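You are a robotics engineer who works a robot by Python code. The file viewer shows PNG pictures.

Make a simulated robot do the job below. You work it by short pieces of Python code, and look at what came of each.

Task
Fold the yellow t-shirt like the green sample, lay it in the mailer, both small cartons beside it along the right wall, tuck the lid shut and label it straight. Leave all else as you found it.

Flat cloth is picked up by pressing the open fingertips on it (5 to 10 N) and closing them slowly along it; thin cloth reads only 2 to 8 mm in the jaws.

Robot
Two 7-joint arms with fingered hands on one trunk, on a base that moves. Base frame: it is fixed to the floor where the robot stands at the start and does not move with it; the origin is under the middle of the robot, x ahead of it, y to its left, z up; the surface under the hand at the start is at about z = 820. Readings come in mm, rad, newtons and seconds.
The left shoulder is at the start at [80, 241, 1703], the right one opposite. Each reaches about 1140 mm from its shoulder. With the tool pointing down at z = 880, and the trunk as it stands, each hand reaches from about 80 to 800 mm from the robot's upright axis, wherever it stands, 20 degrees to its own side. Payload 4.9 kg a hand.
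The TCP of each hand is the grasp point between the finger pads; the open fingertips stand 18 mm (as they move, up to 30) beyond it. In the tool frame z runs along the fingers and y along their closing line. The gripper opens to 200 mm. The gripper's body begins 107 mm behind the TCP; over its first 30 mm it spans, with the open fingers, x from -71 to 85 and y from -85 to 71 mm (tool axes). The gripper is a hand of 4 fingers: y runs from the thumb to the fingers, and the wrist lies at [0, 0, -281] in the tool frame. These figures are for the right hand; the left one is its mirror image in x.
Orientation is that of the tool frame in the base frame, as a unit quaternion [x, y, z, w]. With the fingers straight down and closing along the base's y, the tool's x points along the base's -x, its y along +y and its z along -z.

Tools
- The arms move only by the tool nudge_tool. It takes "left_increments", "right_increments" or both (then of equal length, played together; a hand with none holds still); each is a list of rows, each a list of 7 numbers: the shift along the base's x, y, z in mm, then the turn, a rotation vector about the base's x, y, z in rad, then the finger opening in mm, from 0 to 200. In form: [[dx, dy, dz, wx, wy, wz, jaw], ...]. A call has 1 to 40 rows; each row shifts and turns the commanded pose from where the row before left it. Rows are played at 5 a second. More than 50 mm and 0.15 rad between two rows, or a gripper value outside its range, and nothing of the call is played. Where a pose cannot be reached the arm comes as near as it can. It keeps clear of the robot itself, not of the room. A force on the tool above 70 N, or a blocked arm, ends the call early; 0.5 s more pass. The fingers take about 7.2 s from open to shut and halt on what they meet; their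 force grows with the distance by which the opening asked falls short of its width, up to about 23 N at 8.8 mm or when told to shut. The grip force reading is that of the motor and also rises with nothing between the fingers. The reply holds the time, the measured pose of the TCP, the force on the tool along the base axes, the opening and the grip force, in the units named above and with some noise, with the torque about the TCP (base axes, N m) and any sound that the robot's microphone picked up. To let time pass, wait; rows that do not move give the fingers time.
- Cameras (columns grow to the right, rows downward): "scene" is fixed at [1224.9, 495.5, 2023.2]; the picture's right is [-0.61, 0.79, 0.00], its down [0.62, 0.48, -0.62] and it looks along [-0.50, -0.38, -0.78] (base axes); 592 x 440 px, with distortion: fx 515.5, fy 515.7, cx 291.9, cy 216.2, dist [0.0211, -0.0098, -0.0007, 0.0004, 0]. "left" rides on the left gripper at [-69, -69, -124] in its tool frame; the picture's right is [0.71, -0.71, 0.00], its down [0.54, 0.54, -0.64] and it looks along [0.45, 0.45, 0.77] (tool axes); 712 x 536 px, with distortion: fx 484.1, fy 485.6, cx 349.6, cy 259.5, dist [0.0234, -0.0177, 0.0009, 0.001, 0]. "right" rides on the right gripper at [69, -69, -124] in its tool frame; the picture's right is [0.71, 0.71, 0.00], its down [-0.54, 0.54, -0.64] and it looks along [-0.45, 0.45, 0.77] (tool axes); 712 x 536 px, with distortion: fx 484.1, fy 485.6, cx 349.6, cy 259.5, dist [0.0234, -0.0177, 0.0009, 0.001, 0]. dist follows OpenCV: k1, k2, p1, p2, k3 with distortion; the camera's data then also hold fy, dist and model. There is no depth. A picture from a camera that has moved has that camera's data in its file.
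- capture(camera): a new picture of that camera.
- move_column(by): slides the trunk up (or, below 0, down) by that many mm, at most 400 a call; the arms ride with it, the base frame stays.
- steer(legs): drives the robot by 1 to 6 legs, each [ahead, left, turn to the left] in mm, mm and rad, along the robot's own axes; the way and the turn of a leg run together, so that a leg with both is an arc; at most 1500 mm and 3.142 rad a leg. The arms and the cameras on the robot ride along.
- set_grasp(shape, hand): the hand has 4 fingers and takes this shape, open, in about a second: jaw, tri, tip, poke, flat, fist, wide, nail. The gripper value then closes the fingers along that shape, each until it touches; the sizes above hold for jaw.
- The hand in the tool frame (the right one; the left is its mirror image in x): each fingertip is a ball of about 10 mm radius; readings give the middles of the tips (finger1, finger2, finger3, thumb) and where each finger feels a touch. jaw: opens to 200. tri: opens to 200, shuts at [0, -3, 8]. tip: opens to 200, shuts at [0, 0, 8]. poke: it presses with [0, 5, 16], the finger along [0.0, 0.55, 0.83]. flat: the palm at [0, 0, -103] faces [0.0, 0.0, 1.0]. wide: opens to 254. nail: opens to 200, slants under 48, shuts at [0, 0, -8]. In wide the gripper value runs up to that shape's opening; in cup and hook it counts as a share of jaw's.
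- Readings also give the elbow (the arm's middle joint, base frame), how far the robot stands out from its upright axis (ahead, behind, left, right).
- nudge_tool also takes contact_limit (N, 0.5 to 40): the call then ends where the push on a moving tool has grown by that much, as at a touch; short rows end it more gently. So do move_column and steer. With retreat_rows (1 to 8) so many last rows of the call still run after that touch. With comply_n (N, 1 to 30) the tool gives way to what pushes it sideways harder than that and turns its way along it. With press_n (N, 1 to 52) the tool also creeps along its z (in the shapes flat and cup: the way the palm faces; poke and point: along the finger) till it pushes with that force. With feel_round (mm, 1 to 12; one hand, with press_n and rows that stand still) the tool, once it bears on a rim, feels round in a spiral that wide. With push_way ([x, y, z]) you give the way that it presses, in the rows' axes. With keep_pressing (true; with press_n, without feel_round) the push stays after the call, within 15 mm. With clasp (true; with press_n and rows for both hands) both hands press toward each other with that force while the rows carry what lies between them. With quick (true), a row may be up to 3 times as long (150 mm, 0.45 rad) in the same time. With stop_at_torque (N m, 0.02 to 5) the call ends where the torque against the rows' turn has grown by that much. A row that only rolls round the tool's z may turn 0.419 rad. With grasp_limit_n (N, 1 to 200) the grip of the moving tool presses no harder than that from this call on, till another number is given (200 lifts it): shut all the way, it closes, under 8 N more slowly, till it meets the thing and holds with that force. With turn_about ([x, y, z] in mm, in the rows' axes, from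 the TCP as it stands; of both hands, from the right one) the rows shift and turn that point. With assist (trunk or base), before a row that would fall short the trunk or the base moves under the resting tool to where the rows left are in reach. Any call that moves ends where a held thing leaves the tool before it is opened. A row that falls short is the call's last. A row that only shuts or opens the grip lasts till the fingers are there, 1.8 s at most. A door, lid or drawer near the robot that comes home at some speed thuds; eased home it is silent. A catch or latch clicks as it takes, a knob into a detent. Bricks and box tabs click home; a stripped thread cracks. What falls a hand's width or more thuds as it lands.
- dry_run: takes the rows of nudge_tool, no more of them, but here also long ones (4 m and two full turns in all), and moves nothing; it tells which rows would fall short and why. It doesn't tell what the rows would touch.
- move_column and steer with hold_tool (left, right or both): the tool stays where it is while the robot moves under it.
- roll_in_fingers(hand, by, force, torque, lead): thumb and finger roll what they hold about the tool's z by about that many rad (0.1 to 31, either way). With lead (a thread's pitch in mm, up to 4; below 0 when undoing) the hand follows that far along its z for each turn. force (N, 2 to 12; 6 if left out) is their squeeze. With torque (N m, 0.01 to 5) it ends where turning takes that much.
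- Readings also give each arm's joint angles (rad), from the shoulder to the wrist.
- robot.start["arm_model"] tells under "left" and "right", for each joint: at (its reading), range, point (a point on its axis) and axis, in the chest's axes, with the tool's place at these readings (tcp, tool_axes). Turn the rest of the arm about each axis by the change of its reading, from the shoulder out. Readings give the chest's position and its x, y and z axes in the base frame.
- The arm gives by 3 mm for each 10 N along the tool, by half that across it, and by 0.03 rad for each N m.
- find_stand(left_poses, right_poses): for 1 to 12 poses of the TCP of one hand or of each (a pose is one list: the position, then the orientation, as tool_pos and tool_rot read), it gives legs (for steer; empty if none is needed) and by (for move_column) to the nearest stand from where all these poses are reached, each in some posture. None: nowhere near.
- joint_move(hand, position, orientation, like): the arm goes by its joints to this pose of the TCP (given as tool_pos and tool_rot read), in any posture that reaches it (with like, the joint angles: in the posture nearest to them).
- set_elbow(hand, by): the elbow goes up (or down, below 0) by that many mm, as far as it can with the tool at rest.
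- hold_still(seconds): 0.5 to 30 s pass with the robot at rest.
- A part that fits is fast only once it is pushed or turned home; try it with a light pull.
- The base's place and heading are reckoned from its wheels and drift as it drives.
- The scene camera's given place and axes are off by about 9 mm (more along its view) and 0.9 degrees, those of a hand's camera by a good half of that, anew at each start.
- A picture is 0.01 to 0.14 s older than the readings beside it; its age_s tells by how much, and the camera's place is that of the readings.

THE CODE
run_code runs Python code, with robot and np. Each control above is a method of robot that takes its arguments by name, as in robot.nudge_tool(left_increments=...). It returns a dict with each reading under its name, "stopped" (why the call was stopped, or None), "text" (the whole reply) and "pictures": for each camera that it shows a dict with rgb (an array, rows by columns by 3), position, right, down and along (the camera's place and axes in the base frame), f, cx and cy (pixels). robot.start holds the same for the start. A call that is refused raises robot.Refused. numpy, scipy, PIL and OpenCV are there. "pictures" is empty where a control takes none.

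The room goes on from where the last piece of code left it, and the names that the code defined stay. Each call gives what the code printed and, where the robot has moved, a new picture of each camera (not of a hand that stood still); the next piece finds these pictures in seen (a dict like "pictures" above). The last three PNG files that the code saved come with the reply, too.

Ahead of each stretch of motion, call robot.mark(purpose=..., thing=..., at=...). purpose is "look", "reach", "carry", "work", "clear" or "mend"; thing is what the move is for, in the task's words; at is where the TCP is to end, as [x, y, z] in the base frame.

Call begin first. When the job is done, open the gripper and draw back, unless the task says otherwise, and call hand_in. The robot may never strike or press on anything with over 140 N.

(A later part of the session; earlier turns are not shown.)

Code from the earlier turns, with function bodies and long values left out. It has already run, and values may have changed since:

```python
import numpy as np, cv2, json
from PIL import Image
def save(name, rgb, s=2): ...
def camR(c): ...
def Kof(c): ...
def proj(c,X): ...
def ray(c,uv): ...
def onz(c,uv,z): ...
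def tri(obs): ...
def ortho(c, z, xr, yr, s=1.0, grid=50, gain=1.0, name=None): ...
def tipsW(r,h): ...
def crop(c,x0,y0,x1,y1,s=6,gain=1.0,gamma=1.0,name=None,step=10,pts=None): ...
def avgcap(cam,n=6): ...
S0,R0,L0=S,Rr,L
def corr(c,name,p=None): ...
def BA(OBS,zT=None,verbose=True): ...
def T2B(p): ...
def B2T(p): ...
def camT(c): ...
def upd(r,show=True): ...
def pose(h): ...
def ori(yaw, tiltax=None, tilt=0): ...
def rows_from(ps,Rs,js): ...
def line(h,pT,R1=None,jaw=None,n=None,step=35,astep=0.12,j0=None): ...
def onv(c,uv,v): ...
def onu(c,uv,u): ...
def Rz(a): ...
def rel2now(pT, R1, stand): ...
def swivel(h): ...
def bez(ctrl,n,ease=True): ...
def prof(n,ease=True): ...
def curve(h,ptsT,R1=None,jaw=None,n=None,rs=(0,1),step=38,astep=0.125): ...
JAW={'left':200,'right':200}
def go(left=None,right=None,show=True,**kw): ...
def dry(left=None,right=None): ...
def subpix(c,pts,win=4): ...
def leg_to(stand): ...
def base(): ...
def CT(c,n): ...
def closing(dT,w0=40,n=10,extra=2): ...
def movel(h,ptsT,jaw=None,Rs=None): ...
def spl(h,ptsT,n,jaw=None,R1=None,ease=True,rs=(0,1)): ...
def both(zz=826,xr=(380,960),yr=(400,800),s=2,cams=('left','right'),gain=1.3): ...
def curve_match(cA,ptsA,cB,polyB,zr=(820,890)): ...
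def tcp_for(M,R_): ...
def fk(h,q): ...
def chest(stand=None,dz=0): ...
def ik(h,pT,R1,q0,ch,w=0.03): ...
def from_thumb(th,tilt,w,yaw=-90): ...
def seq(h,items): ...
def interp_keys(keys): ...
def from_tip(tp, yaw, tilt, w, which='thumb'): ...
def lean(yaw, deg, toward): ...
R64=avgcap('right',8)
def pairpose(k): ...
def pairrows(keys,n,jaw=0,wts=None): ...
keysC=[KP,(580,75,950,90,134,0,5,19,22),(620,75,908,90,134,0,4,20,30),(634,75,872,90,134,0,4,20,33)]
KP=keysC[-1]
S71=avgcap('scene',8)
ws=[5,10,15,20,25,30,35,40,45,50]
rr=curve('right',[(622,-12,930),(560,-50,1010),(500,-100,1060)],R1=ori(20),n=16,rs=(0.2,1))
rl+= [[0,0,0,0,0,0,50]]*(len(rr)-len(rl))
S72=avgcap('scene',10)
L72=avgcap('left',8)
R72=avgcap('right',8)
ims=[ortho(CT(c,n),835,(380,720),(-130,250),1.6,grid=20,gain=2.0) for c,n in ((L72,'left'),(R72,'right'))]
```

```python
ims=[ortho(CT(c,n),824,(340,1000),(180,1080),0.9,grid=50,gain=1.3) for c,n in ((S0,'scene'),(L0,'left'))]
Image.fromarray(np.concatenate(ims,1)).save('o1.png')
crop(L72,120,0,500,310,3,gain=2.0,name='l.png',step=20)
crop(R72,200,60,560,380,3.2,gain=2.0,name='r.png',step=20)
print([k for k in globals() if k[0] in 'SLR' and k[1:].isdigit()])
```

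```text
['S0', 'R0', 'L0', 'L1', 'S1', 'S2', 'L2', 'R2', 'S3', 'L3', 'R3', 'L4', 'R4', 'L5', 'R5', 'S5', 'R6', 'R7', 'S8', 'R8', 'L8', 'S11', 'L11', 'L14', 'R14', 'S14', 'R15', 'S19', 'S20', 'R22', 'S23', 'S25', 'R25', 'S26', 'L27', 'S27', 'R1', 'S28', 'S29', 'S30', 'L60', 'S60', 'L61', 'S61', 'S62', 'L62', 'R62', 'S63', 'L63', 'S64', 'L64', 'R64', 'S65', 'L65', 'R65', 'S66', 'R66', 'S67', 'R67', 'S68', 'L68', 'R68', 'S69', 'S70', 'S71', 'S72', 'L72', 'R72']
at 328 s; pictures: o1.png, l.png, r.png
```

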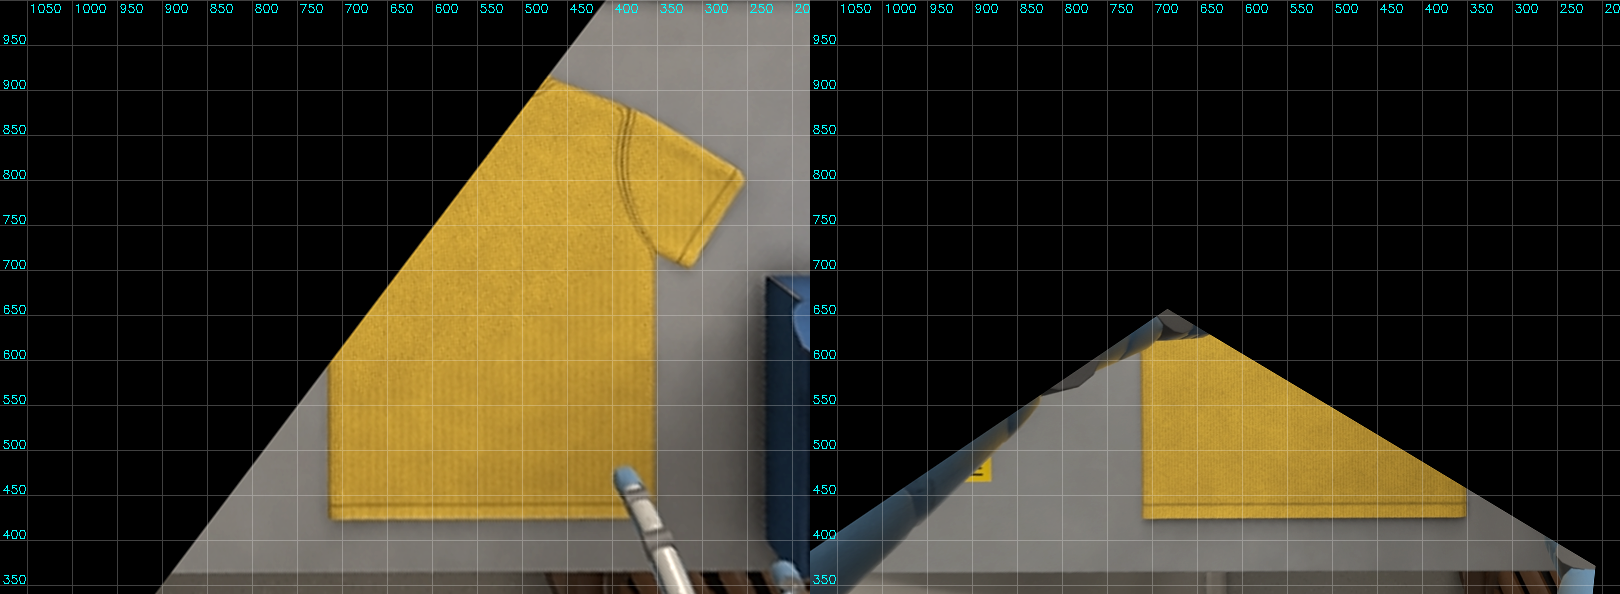

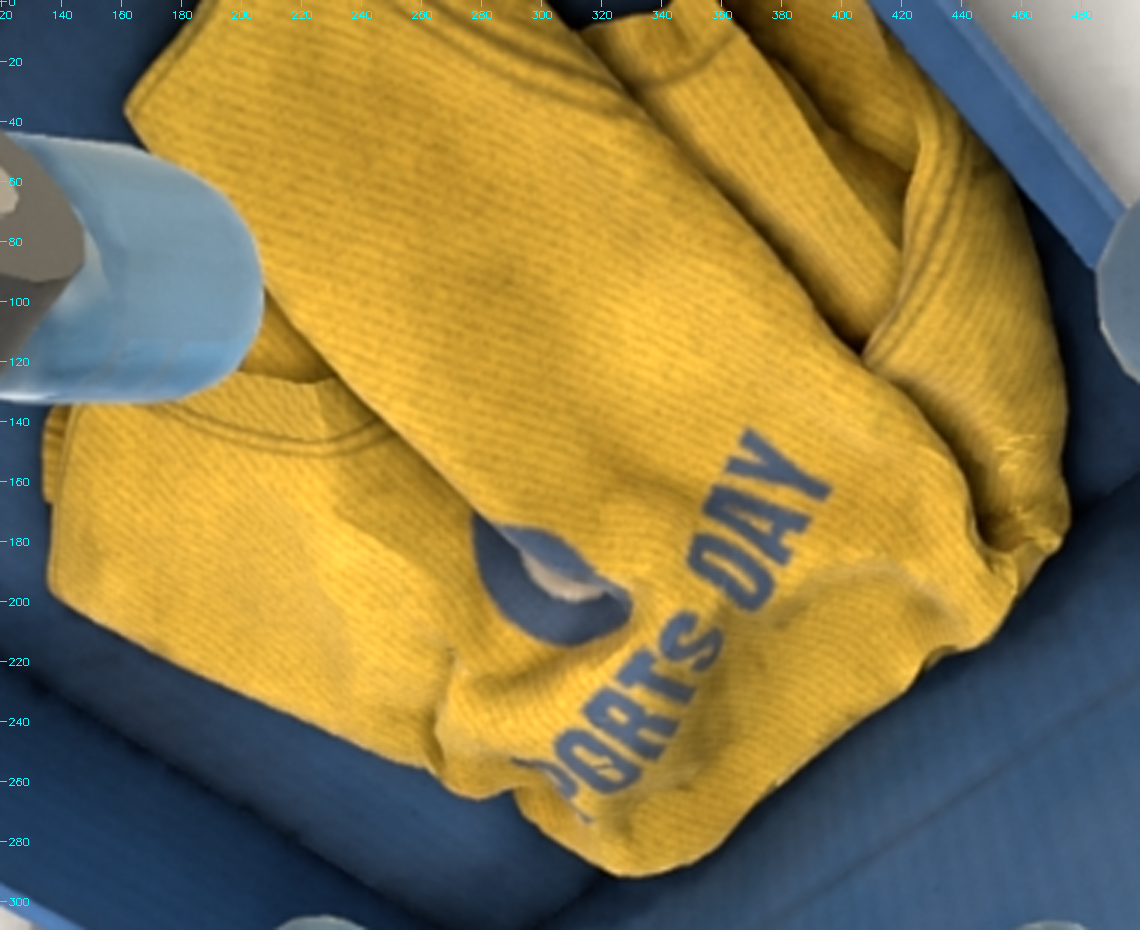

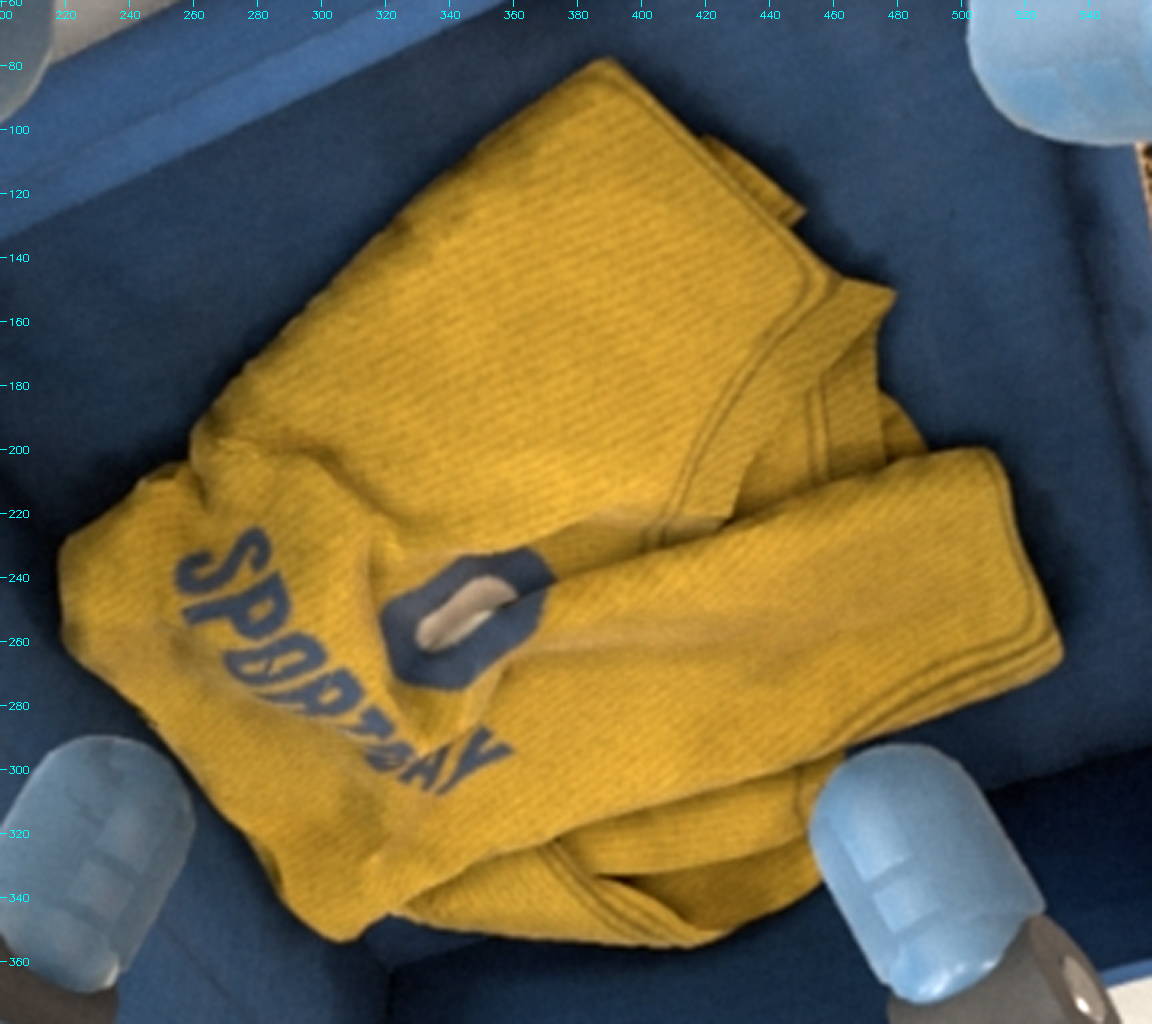

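```python
cL=CT(L72,'left'); cR=CT(R72,'right'); cS=CT(S72,'scene')
for nm,a,b in [('Rsh corner',(137,197),(389,79)),('crest end',(162,35),(508,201)),('logo',(308,192),(345,251)),('Y top',(371,144),(350,283)),('fold R',(330,291),(220,240)),('poke',(135,166),(421,102)),('armhole edge',(332,36),(463,293)),('sleeve seam',(408,118),(372,321))]:
    print(nm,tri([(cL,a),(cR,b)]))
crop(S72,265,165,375,290,8,gain=2.0,name='c1.png')
crop(R72,360,60,560,300,5,gain=2.2,name='r.png',step=20)
print(np.round(onz(cR,[(531,266),(479,150),(451,126),(421,102),(490,195),(476,183)],835)))
```

```text
Rsh corner (array([491.1, -59.5, 831.2]), [0.3, 0.3])
crest end (array([436.3,  77.5, 835.8]), [0.8, 0.8])
logo (array([585.3,  61.3, 847.7]), [2.6, 2.6])
Y top (array([604.3, 119.9, 821.7]), [0.7, 0.7])
fold R (array([672.5,  -1.6, 857.3]), [0.9, 0.9])
poke (array([475. , -33.3, 830.5]), [1.0, 1.0])
armhole edge (array([510.2, 162.6, 842. ]), [8.4, 8.4])
sleeve seam (array([599.4, 161.4, 841.9]), [0.7, 0.7])
[[434. 160. 835.]
 [447.  21. 835.]
 [461.  -8. 835.]
 [476. -35. 835.]
 [450.  66. 835.]
 [457.  49. 835.]]
at 328 s; pictures: c1.png, r.png
```

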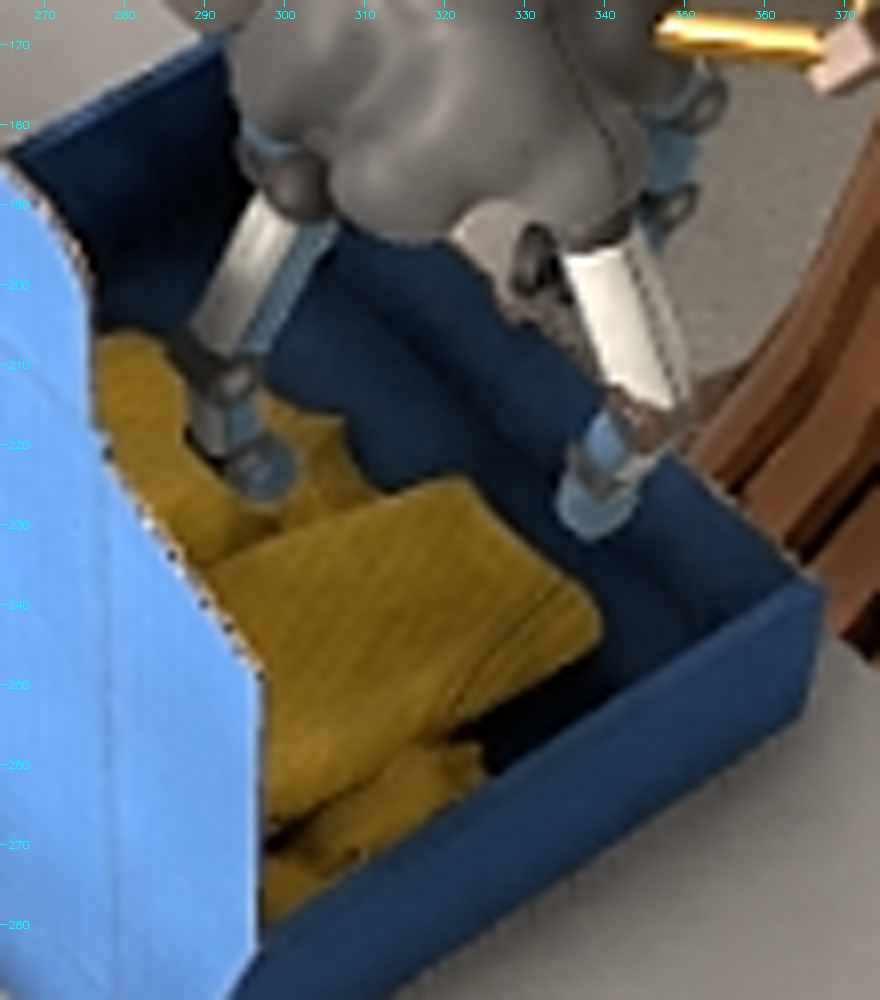

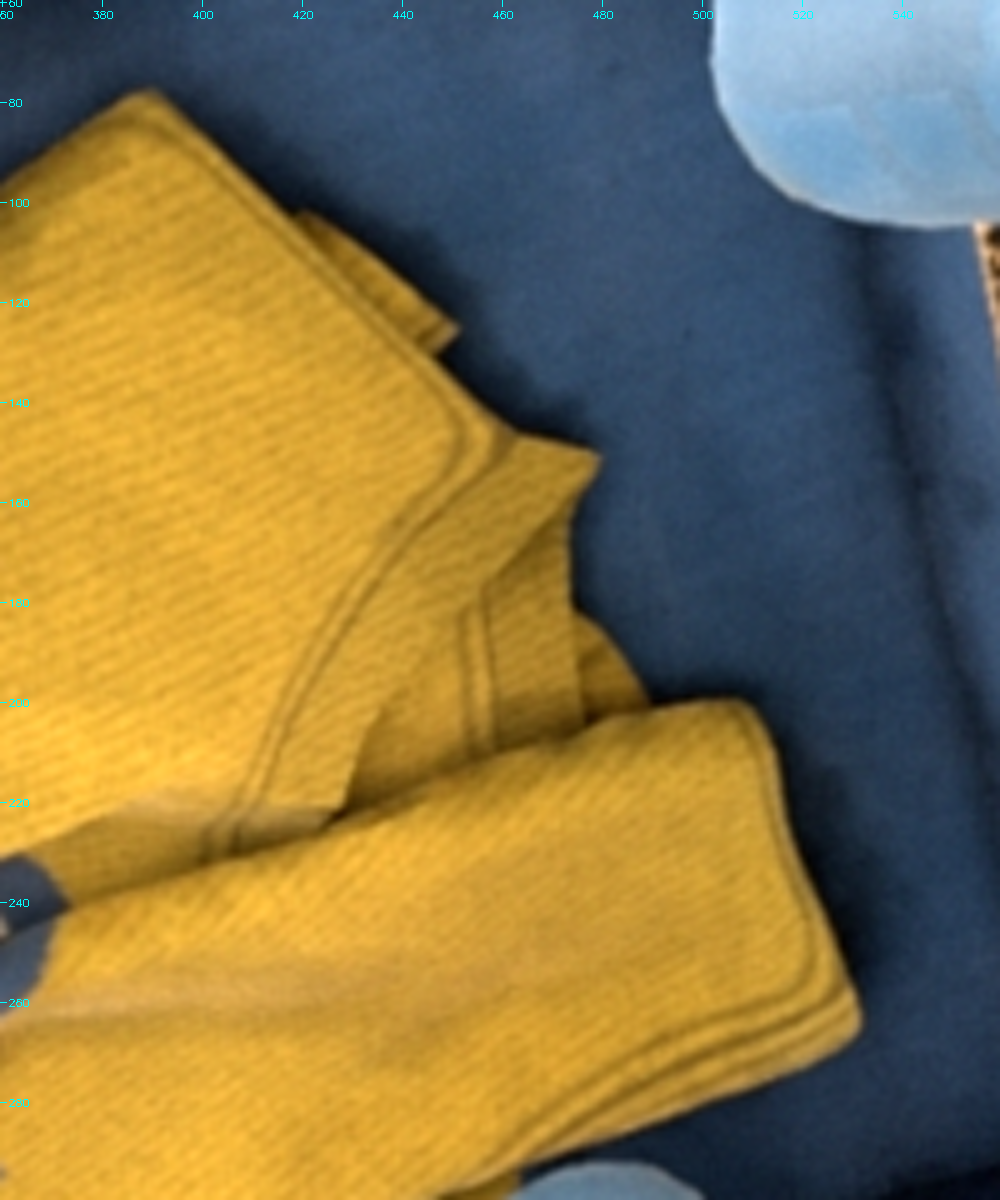

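```python
rl=curve('left',[(480,200,1050),(450,200,1010)],R1=ori(-180),jaw=120,n=12)
rr=curve('right',[(503,-80,1020),(503,-60,975)],R1=ori(92),jaw=120,n=12)
dry(rl,rr)
robot.mark(purpose='mend',thing='yellow t-shirt shoulders (lift out to refold)',at=T2B((503,-60,975)).tolist())
r=go(rl,rr,show=False)
r=upd(robot.set_grasp(shape='tip',hand='left'),False); JAW['left']=200
r=upd(robot.set_grasp(shape='tip',hand='right'),True); JAW['right']=200
L73=avgcap('left',8); R73=avgcap('right',8)
ims=[ortho(CT(c,n),830,(380,620),(-130,250),1.8,grid=20,gain=2.2) for c,n in ((L73,'left'),(R73,'right'))]
Image.fromarray(np.concatenate(ims,1)).save('o1.png')
```

```text
every row is in reach
left fingertips at the last pose, as now bent (base frame): [[418.0, 102.0, 1002.0], [469.0, 19.0, 1002.0], [553.0, 69.0, 1002.0], [502.0, 154.0, 1002.0]]
right fingertips at the last pose, as now bent (base frame): [[459.0, -246.0, 967.0], [405.0, -164.0, 967.0], [488.0, -111.0, 967.0], [541.0, -193.0, 967.0]]
t 333.2 stopped None
left T [ 449.9  200.1 1009.5] F [-2.3  0.4  0.3] w 198.9 gf 0.1 elb [ 247.3  561.9 1332. ]
right T [503.  -59.6 974.9] F [-0.8 -2.7 -1.6] w 194.2 gf 0.0 elb [ 342.9 -419.9 1392. ]
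at 333 s; pictures: scene, right, left, o1.png
```

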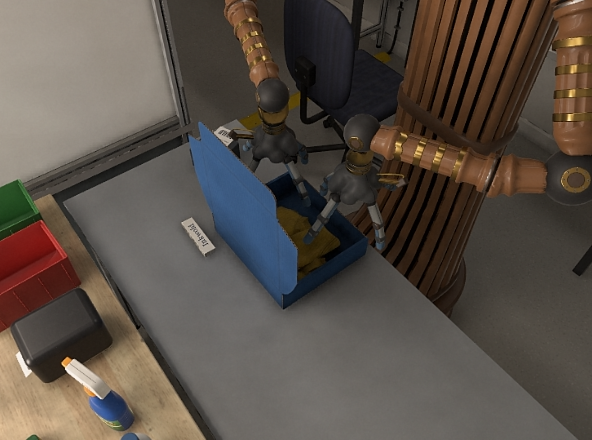

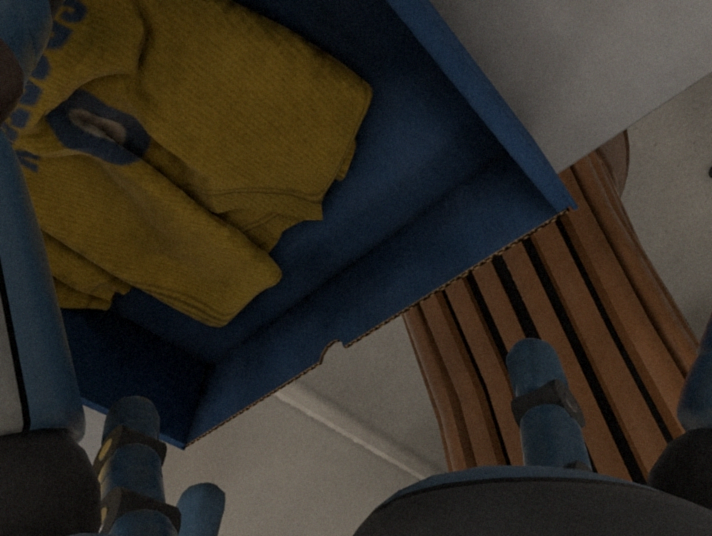

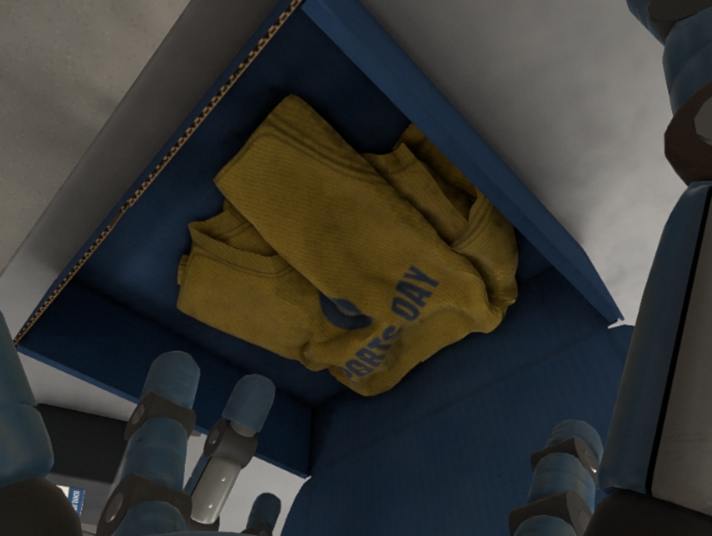

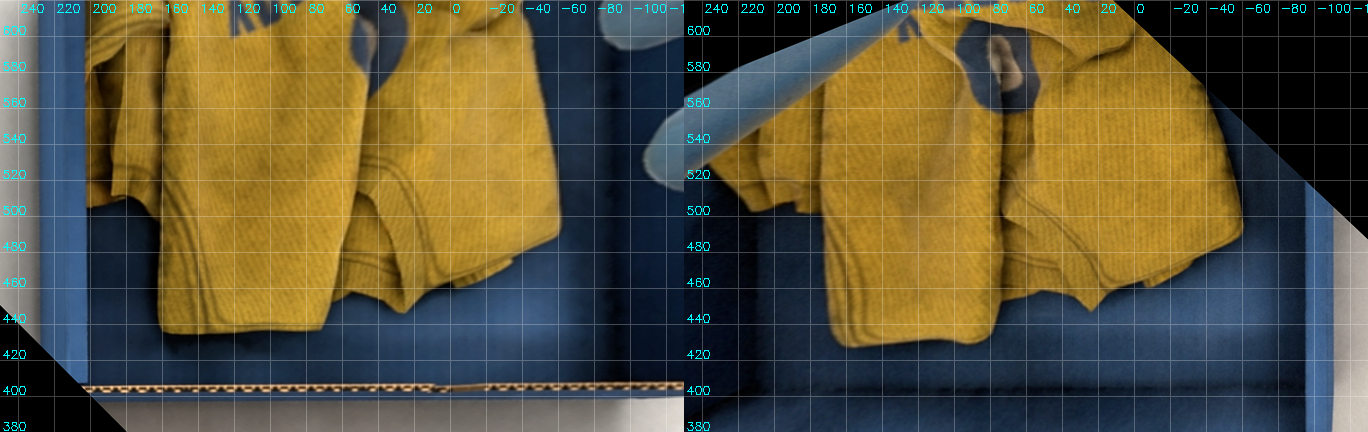

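```python
cA=CT(R64,'right'); cB=CT(R0,'right')
crop(R64,220,70,390,190,6,gain=2.2,name='c1.png')
crop(R0,430,170,560,270,8,gain=2.2,name='c2.png')
a=ortho(cA,849,(440,660),(-300,-80),3,grid=20,gain=2); b=ortho(cB,849,(440,660),(-300,-80),3,grid=20,gain=2)
Image.fromarray(np.concatenate([a,b],1)).save('o1.png')
```

```text
at 333 s; pictures: c1.png, c2.png, o1.png
```

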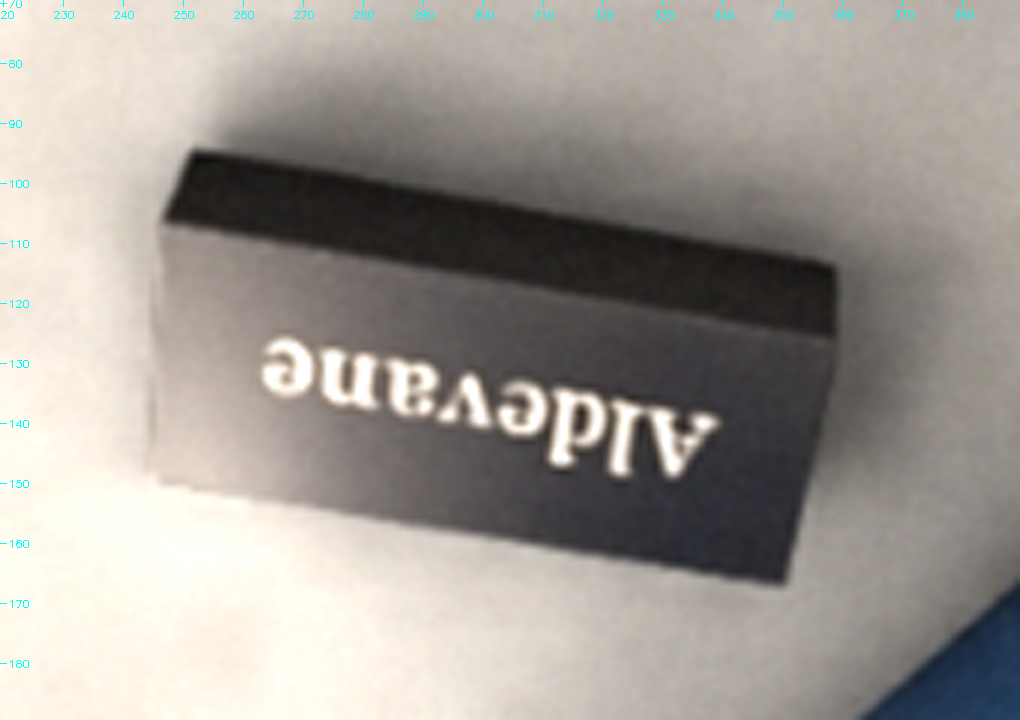

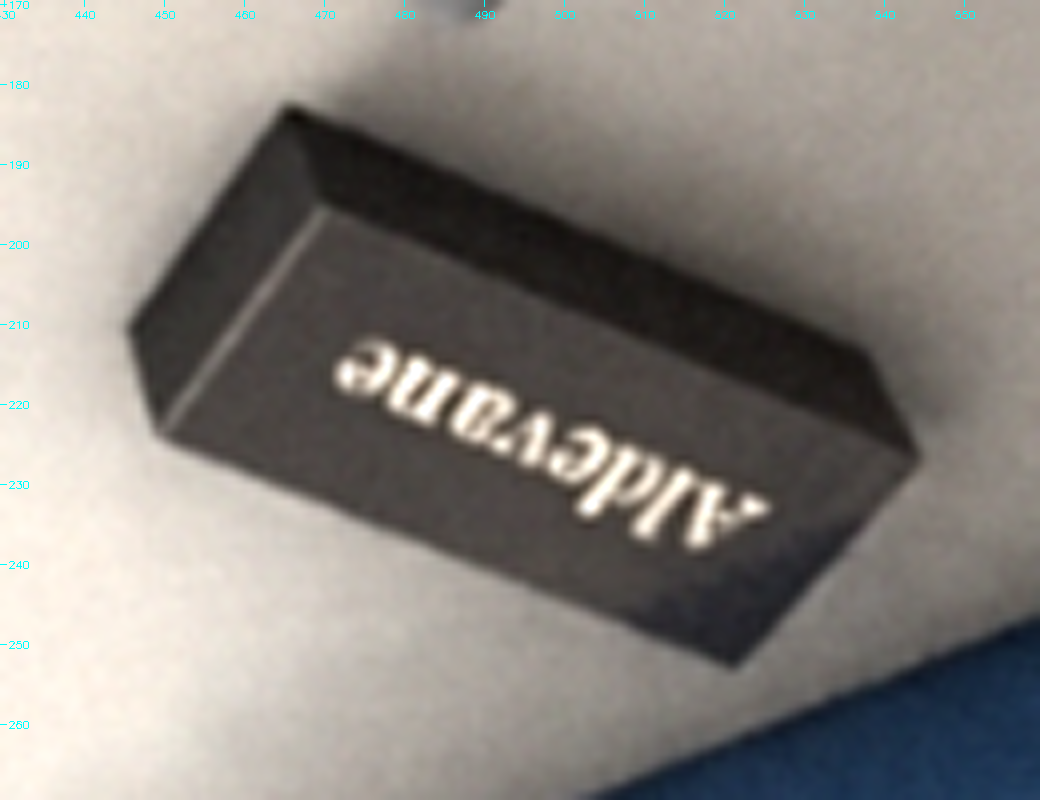

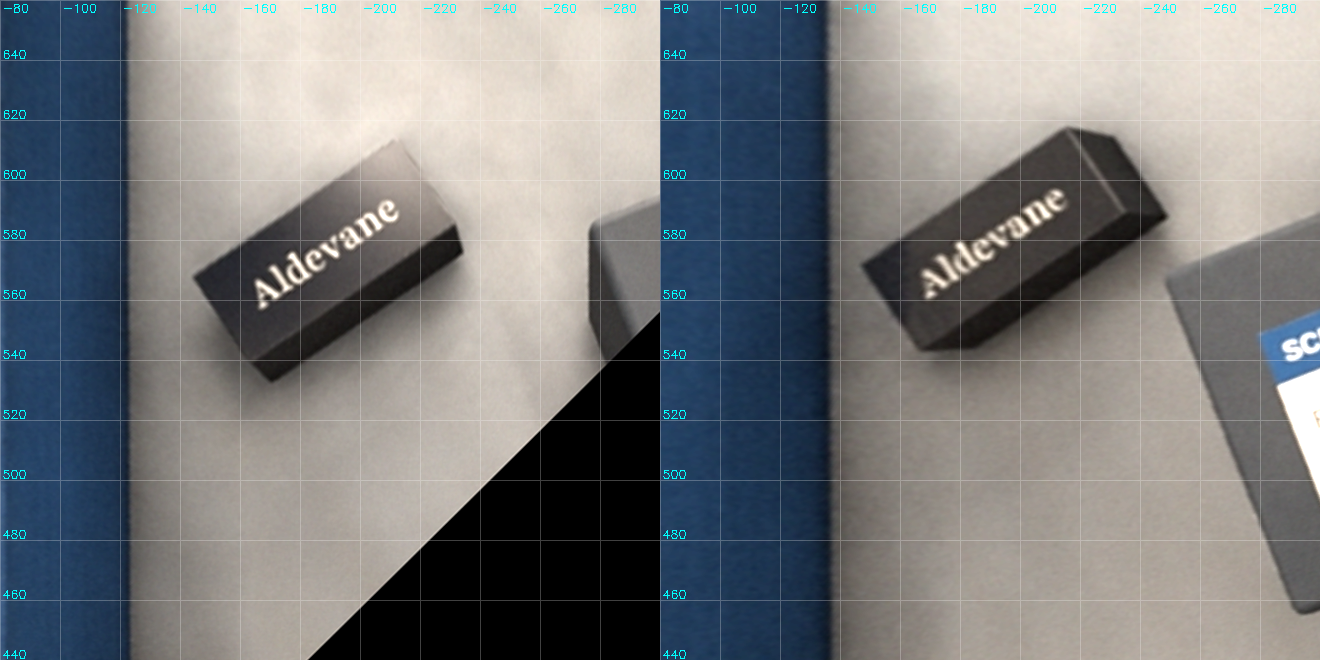

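```python
Rr=lean(88,4,(0,-1))
n=27
rr=curve('right',[(500,-50,955),(497,-47,900)],R1=Rr,jaw=38,n=n)
rl=curve('left',[(448,190,1000),(446,170,975)],jaw=80,n=n)
robot.mark(purpose='reach',thing='yellow t-shirt, right shoulder',at=T2B((497,-47,841)).tolist())
rr+=rel2now if False else []
r=go(rl,rr,show=False)
rr=curve('right',[(497,-47,847)],n=4)
r=go(None,rr,show=False)
r=go(None,[[0,0,0,0,0,0,38]]*6,press_n=7)
print([np.round(B2T(p),1) for p in tipsW(r,'right')]); print({k:v for k,v in r.items() if 'touch' in k})
crop(avgcap('right',4),180,40,560,360,3,gain=2.2,name='r.png',step=50)
```

```text
t 341.8 stopped None
["right joints allow a turn about the tool's z of: [5.76, -1.396]"]
left T [446.4 169.5 974.6] F [-1.4  0.3 -0.3] w 80.1 gf 0.1 elb [ 252.3  533.2 1315. ]
right T [498.8 -46.6 843. ] F [1.3 0.1 7.8] w 38.0 gf 0.0 elb [ 313.9 -373.5 1336. ]
[array([ 493.1, -191.7,  846.1]), array([470.8, -45.4, 835.2]), array([504.3,  96.3, 865.3]), array([525.9, -47.1, 835.6])]
{}
at 342 s; pictures: scene, right, left, r.png
```

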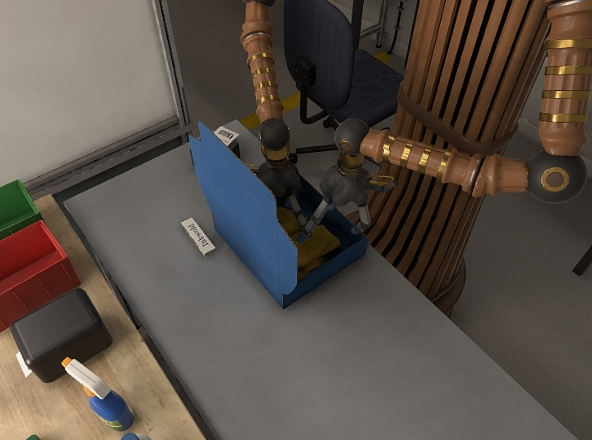

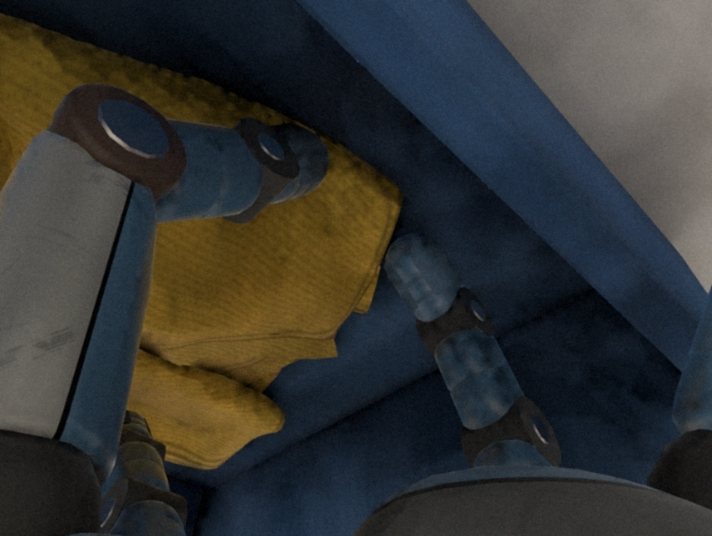

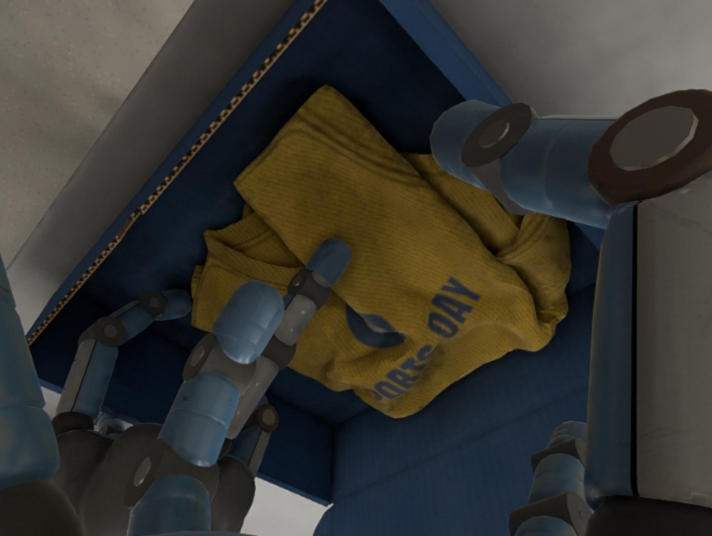

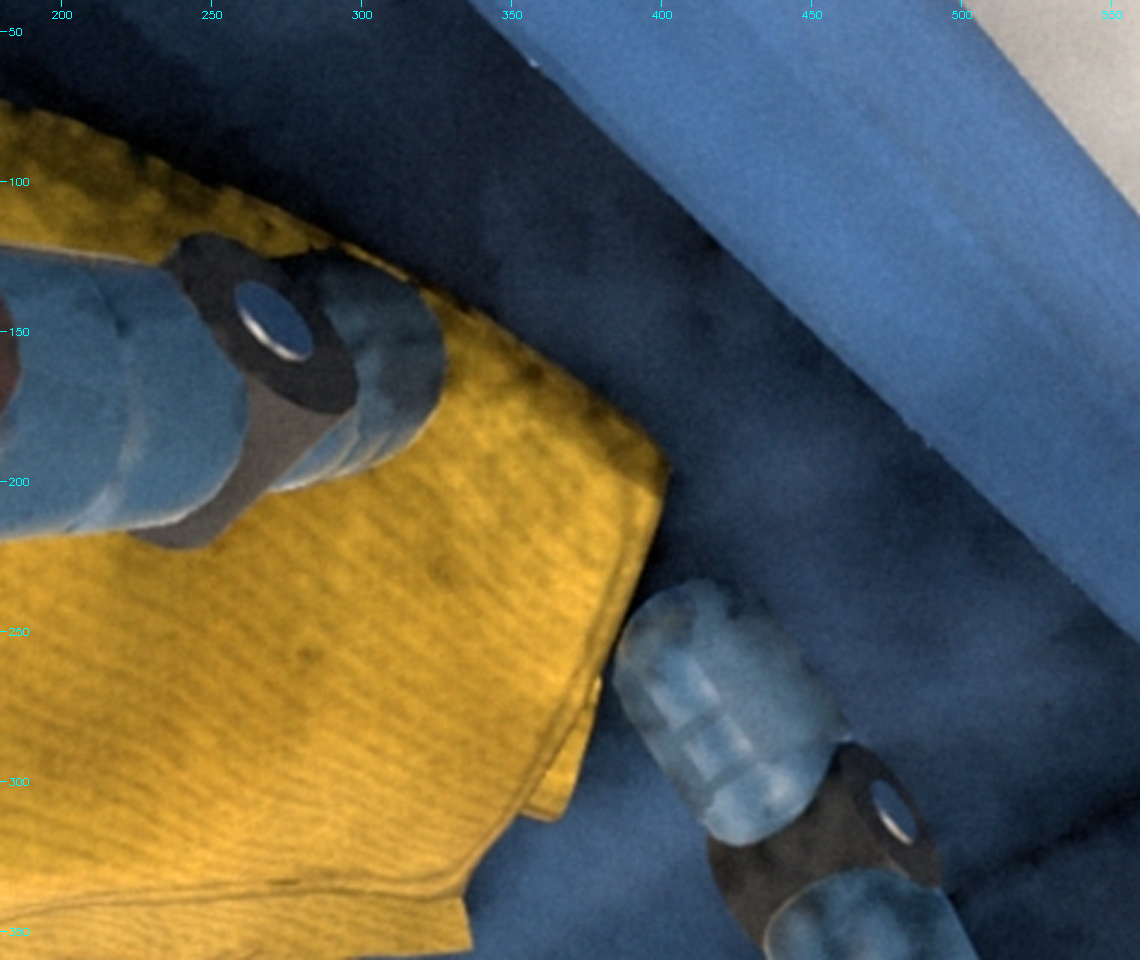

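```python
r=go(None,closing((12,-2,0),38,9,2),press_n=6)
print([np.round(B2T(p),1) for p in tipsW(r,'right')]); print(r['right_fingertips'])
crop(avgcap('right',4),180,40,560,360,3,gain=2.2,name='r.png',step=50)
```

```text
t 344.1 stopped None
["right joints allow a turn about the tool's z of: [5.76, -1.396]"]
left T [446.4 169.6 974.5] F [-1.3  0.2 -0.4] w 80.1 gf 0.1 elb [ 252.3  533.2 1315. ]
right T [508.3 -47.3 841.7] F [-3.5  0.9  6.5] w 14.3 gf 23.0 elb [ 319.3 -370.1 1337. ]
[array([ 503.1, -171.2,  828.6]), array([501.6, -47.4, 839.8]), array([513. ,  70.1, 845.2]), array([519.9, -47.2, 836.5])]
[[124.7, 0.5, 4.4], [0.5, 6.7, 1.9], [-117.4, -0.2, 4.7], [-0.1, -11.6, 5.2]]
at 344 s; pictures: scene, right, r.png
```

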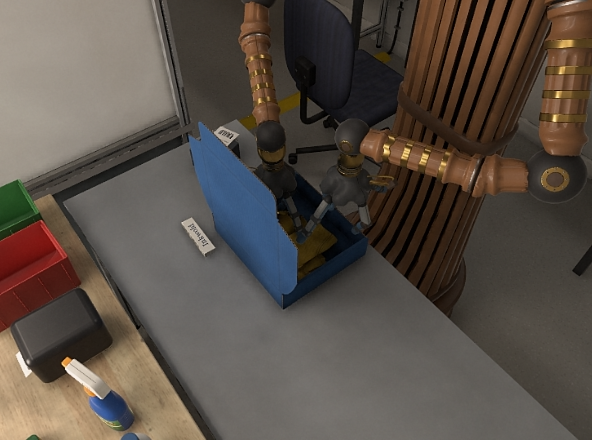

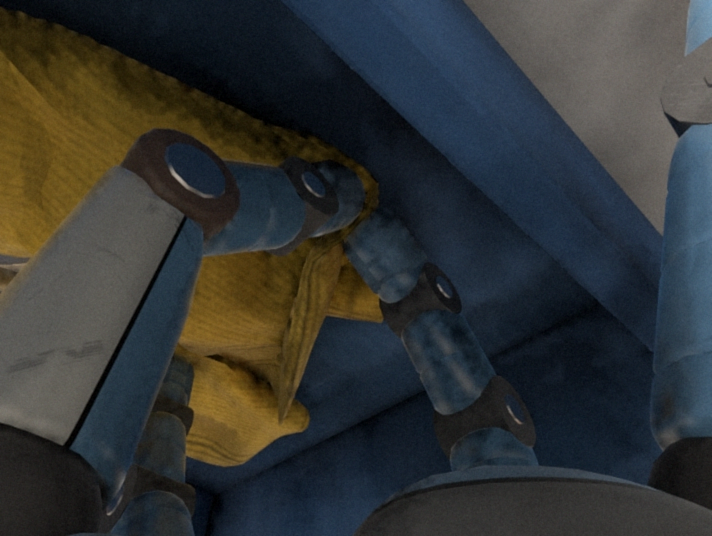

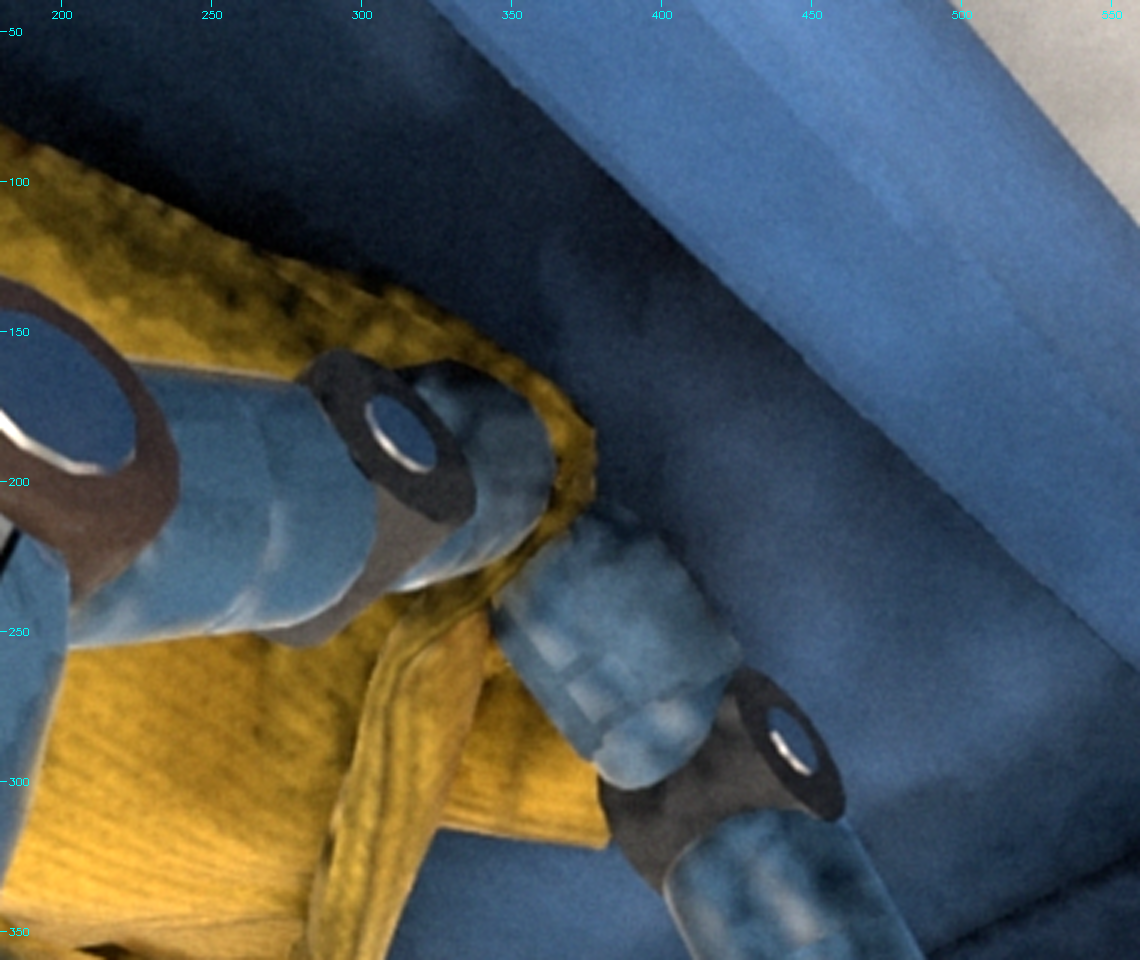

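```python
rr=curve('right',[(506,-48,870),(500,-50,893)],n=7)
rl=curve('left',[(446,128,950),(446,127,890)],n=7)
dry(rl,rr)
robot.mark(purpose='reach',thing='yellow t-shirt, left shoulder',at=T2B((446,127,842)).tolist())
r=go(rl,rr)
L74=avgcap('left',6); R74=avgcap('right',6)
ims=[ortho(CT(c,n),833,(380,620),(-130,250),1.8,grid=20,gain=2.2) for c,n in ((L74,'left'),(R74,'right'))]
Image.fromarray(np.concatenate(ims,1)).save('o1.png')
print([np.round(B2T(p),1) for p in tipsW(r,'left')])
```

```text
every row is in reach
left fingertips at the last pose, as now bent (base frame): [[324.0, 50.0, 901.0], [452.0, -33.0, 883.0], [602.0, -18.0, 902.0], [475.0, 64.0, 883.0]]
right fingertips at the last pose, as now bent (base frame): [[439.0, -288.0, 878.0], [467.0, -168.0, 888.0], [506.0, -57.0, 893.0], [484.0, -172.0, 885.0]]
t 346.0 stopped None
["left joints allow a turn about the tool's z of: [3.316, -3.84]", "right joints allow a turn about the tool's z of: [5.585, -1.571]"]
left T [446.1 126.1 890.8] F [-2.   1.7 -0.1] w 80.1 gf 0.2 elb [ 252.6  477.7 1286. ]
right T [500.4 -51.6 890. ] F [-1.   1.  -3.1] w 13.5 gf 22.8 elb [ 320.9 -397.6 1356. ]
[array([302.3, 126.1, 902.2]), array([446.6,  76.2, 882.9]), array([588.9, 126.6, 902.3]), array([446.5, 176.4, 883. ])]
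at 346 s; pictures: scene, right, left, o1.png
```

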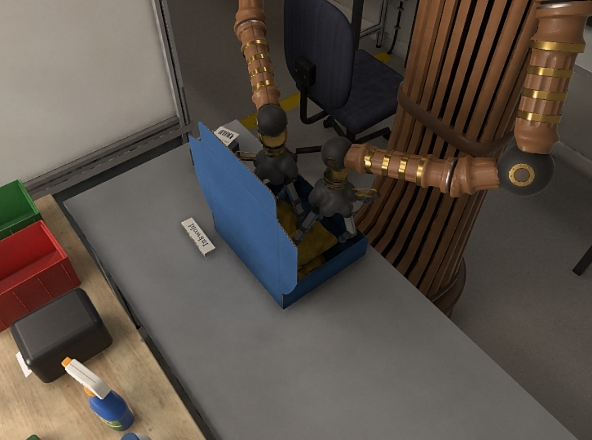

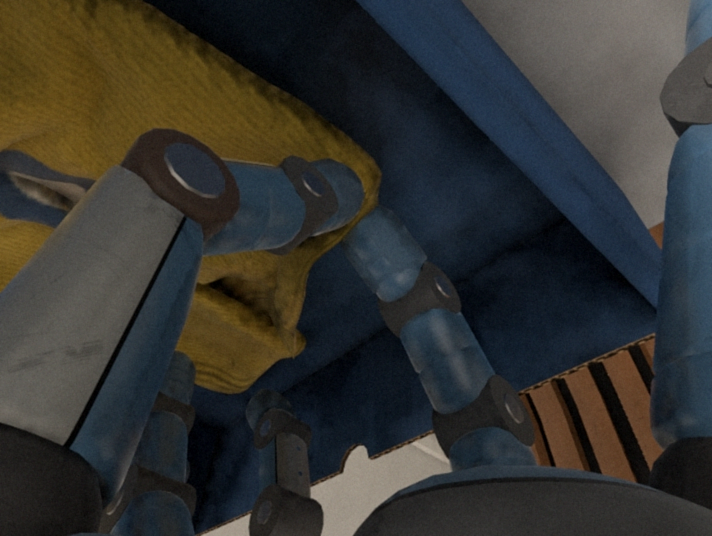

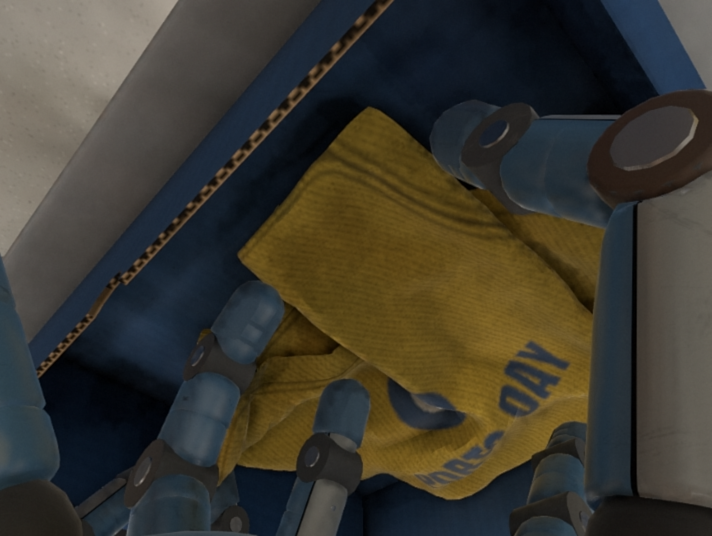

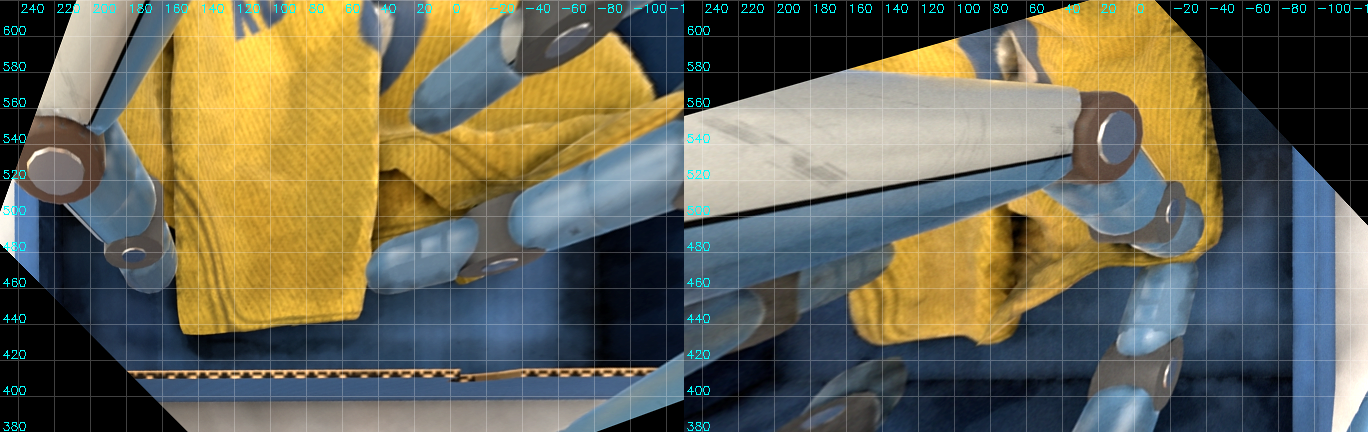

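```python
rl=curve('left',[(455,138,882),(456,140,848)],R1=ori(-200),jaw=36,n=9,rs=(0,0.7))
r=go(rl,show=False)
r=go([[0,0,0,0,0,0,36]]*6,press_n=7)
print([np.round(B2T(p),1) for p in tipsW(r,'left')]); print({k:v for k,v in r.items() if 'touch' in k})
crop(avgcap('left',4),180,40,560,360,3,gain=2.2,name='r.png',step=50)
```

```text
t 349.6 stopped None
["left joints allow a turn about the tool's z of: [2.793, -4.363]"]
left T [455.9 140.1 843.6] F [-1.4  0.1  4.3] w 36.7 gf 0.0 elb [ 280.5  477.4 1299. ]
right T [500.3 -51.5 889.8] F [-0.7  1.3 -2.9] w 13.5 gf 22.5 elb [ 320.7 -396.6 1356. ]
[array([320.3, 187.8, 855.6]), array([446.5, 114. , 835.6]), array([594.2,  91.6, 856.2]), array([464. , 165.2, 835.3])]
{}
at 350 s; pictures: scene, left, r.png
```

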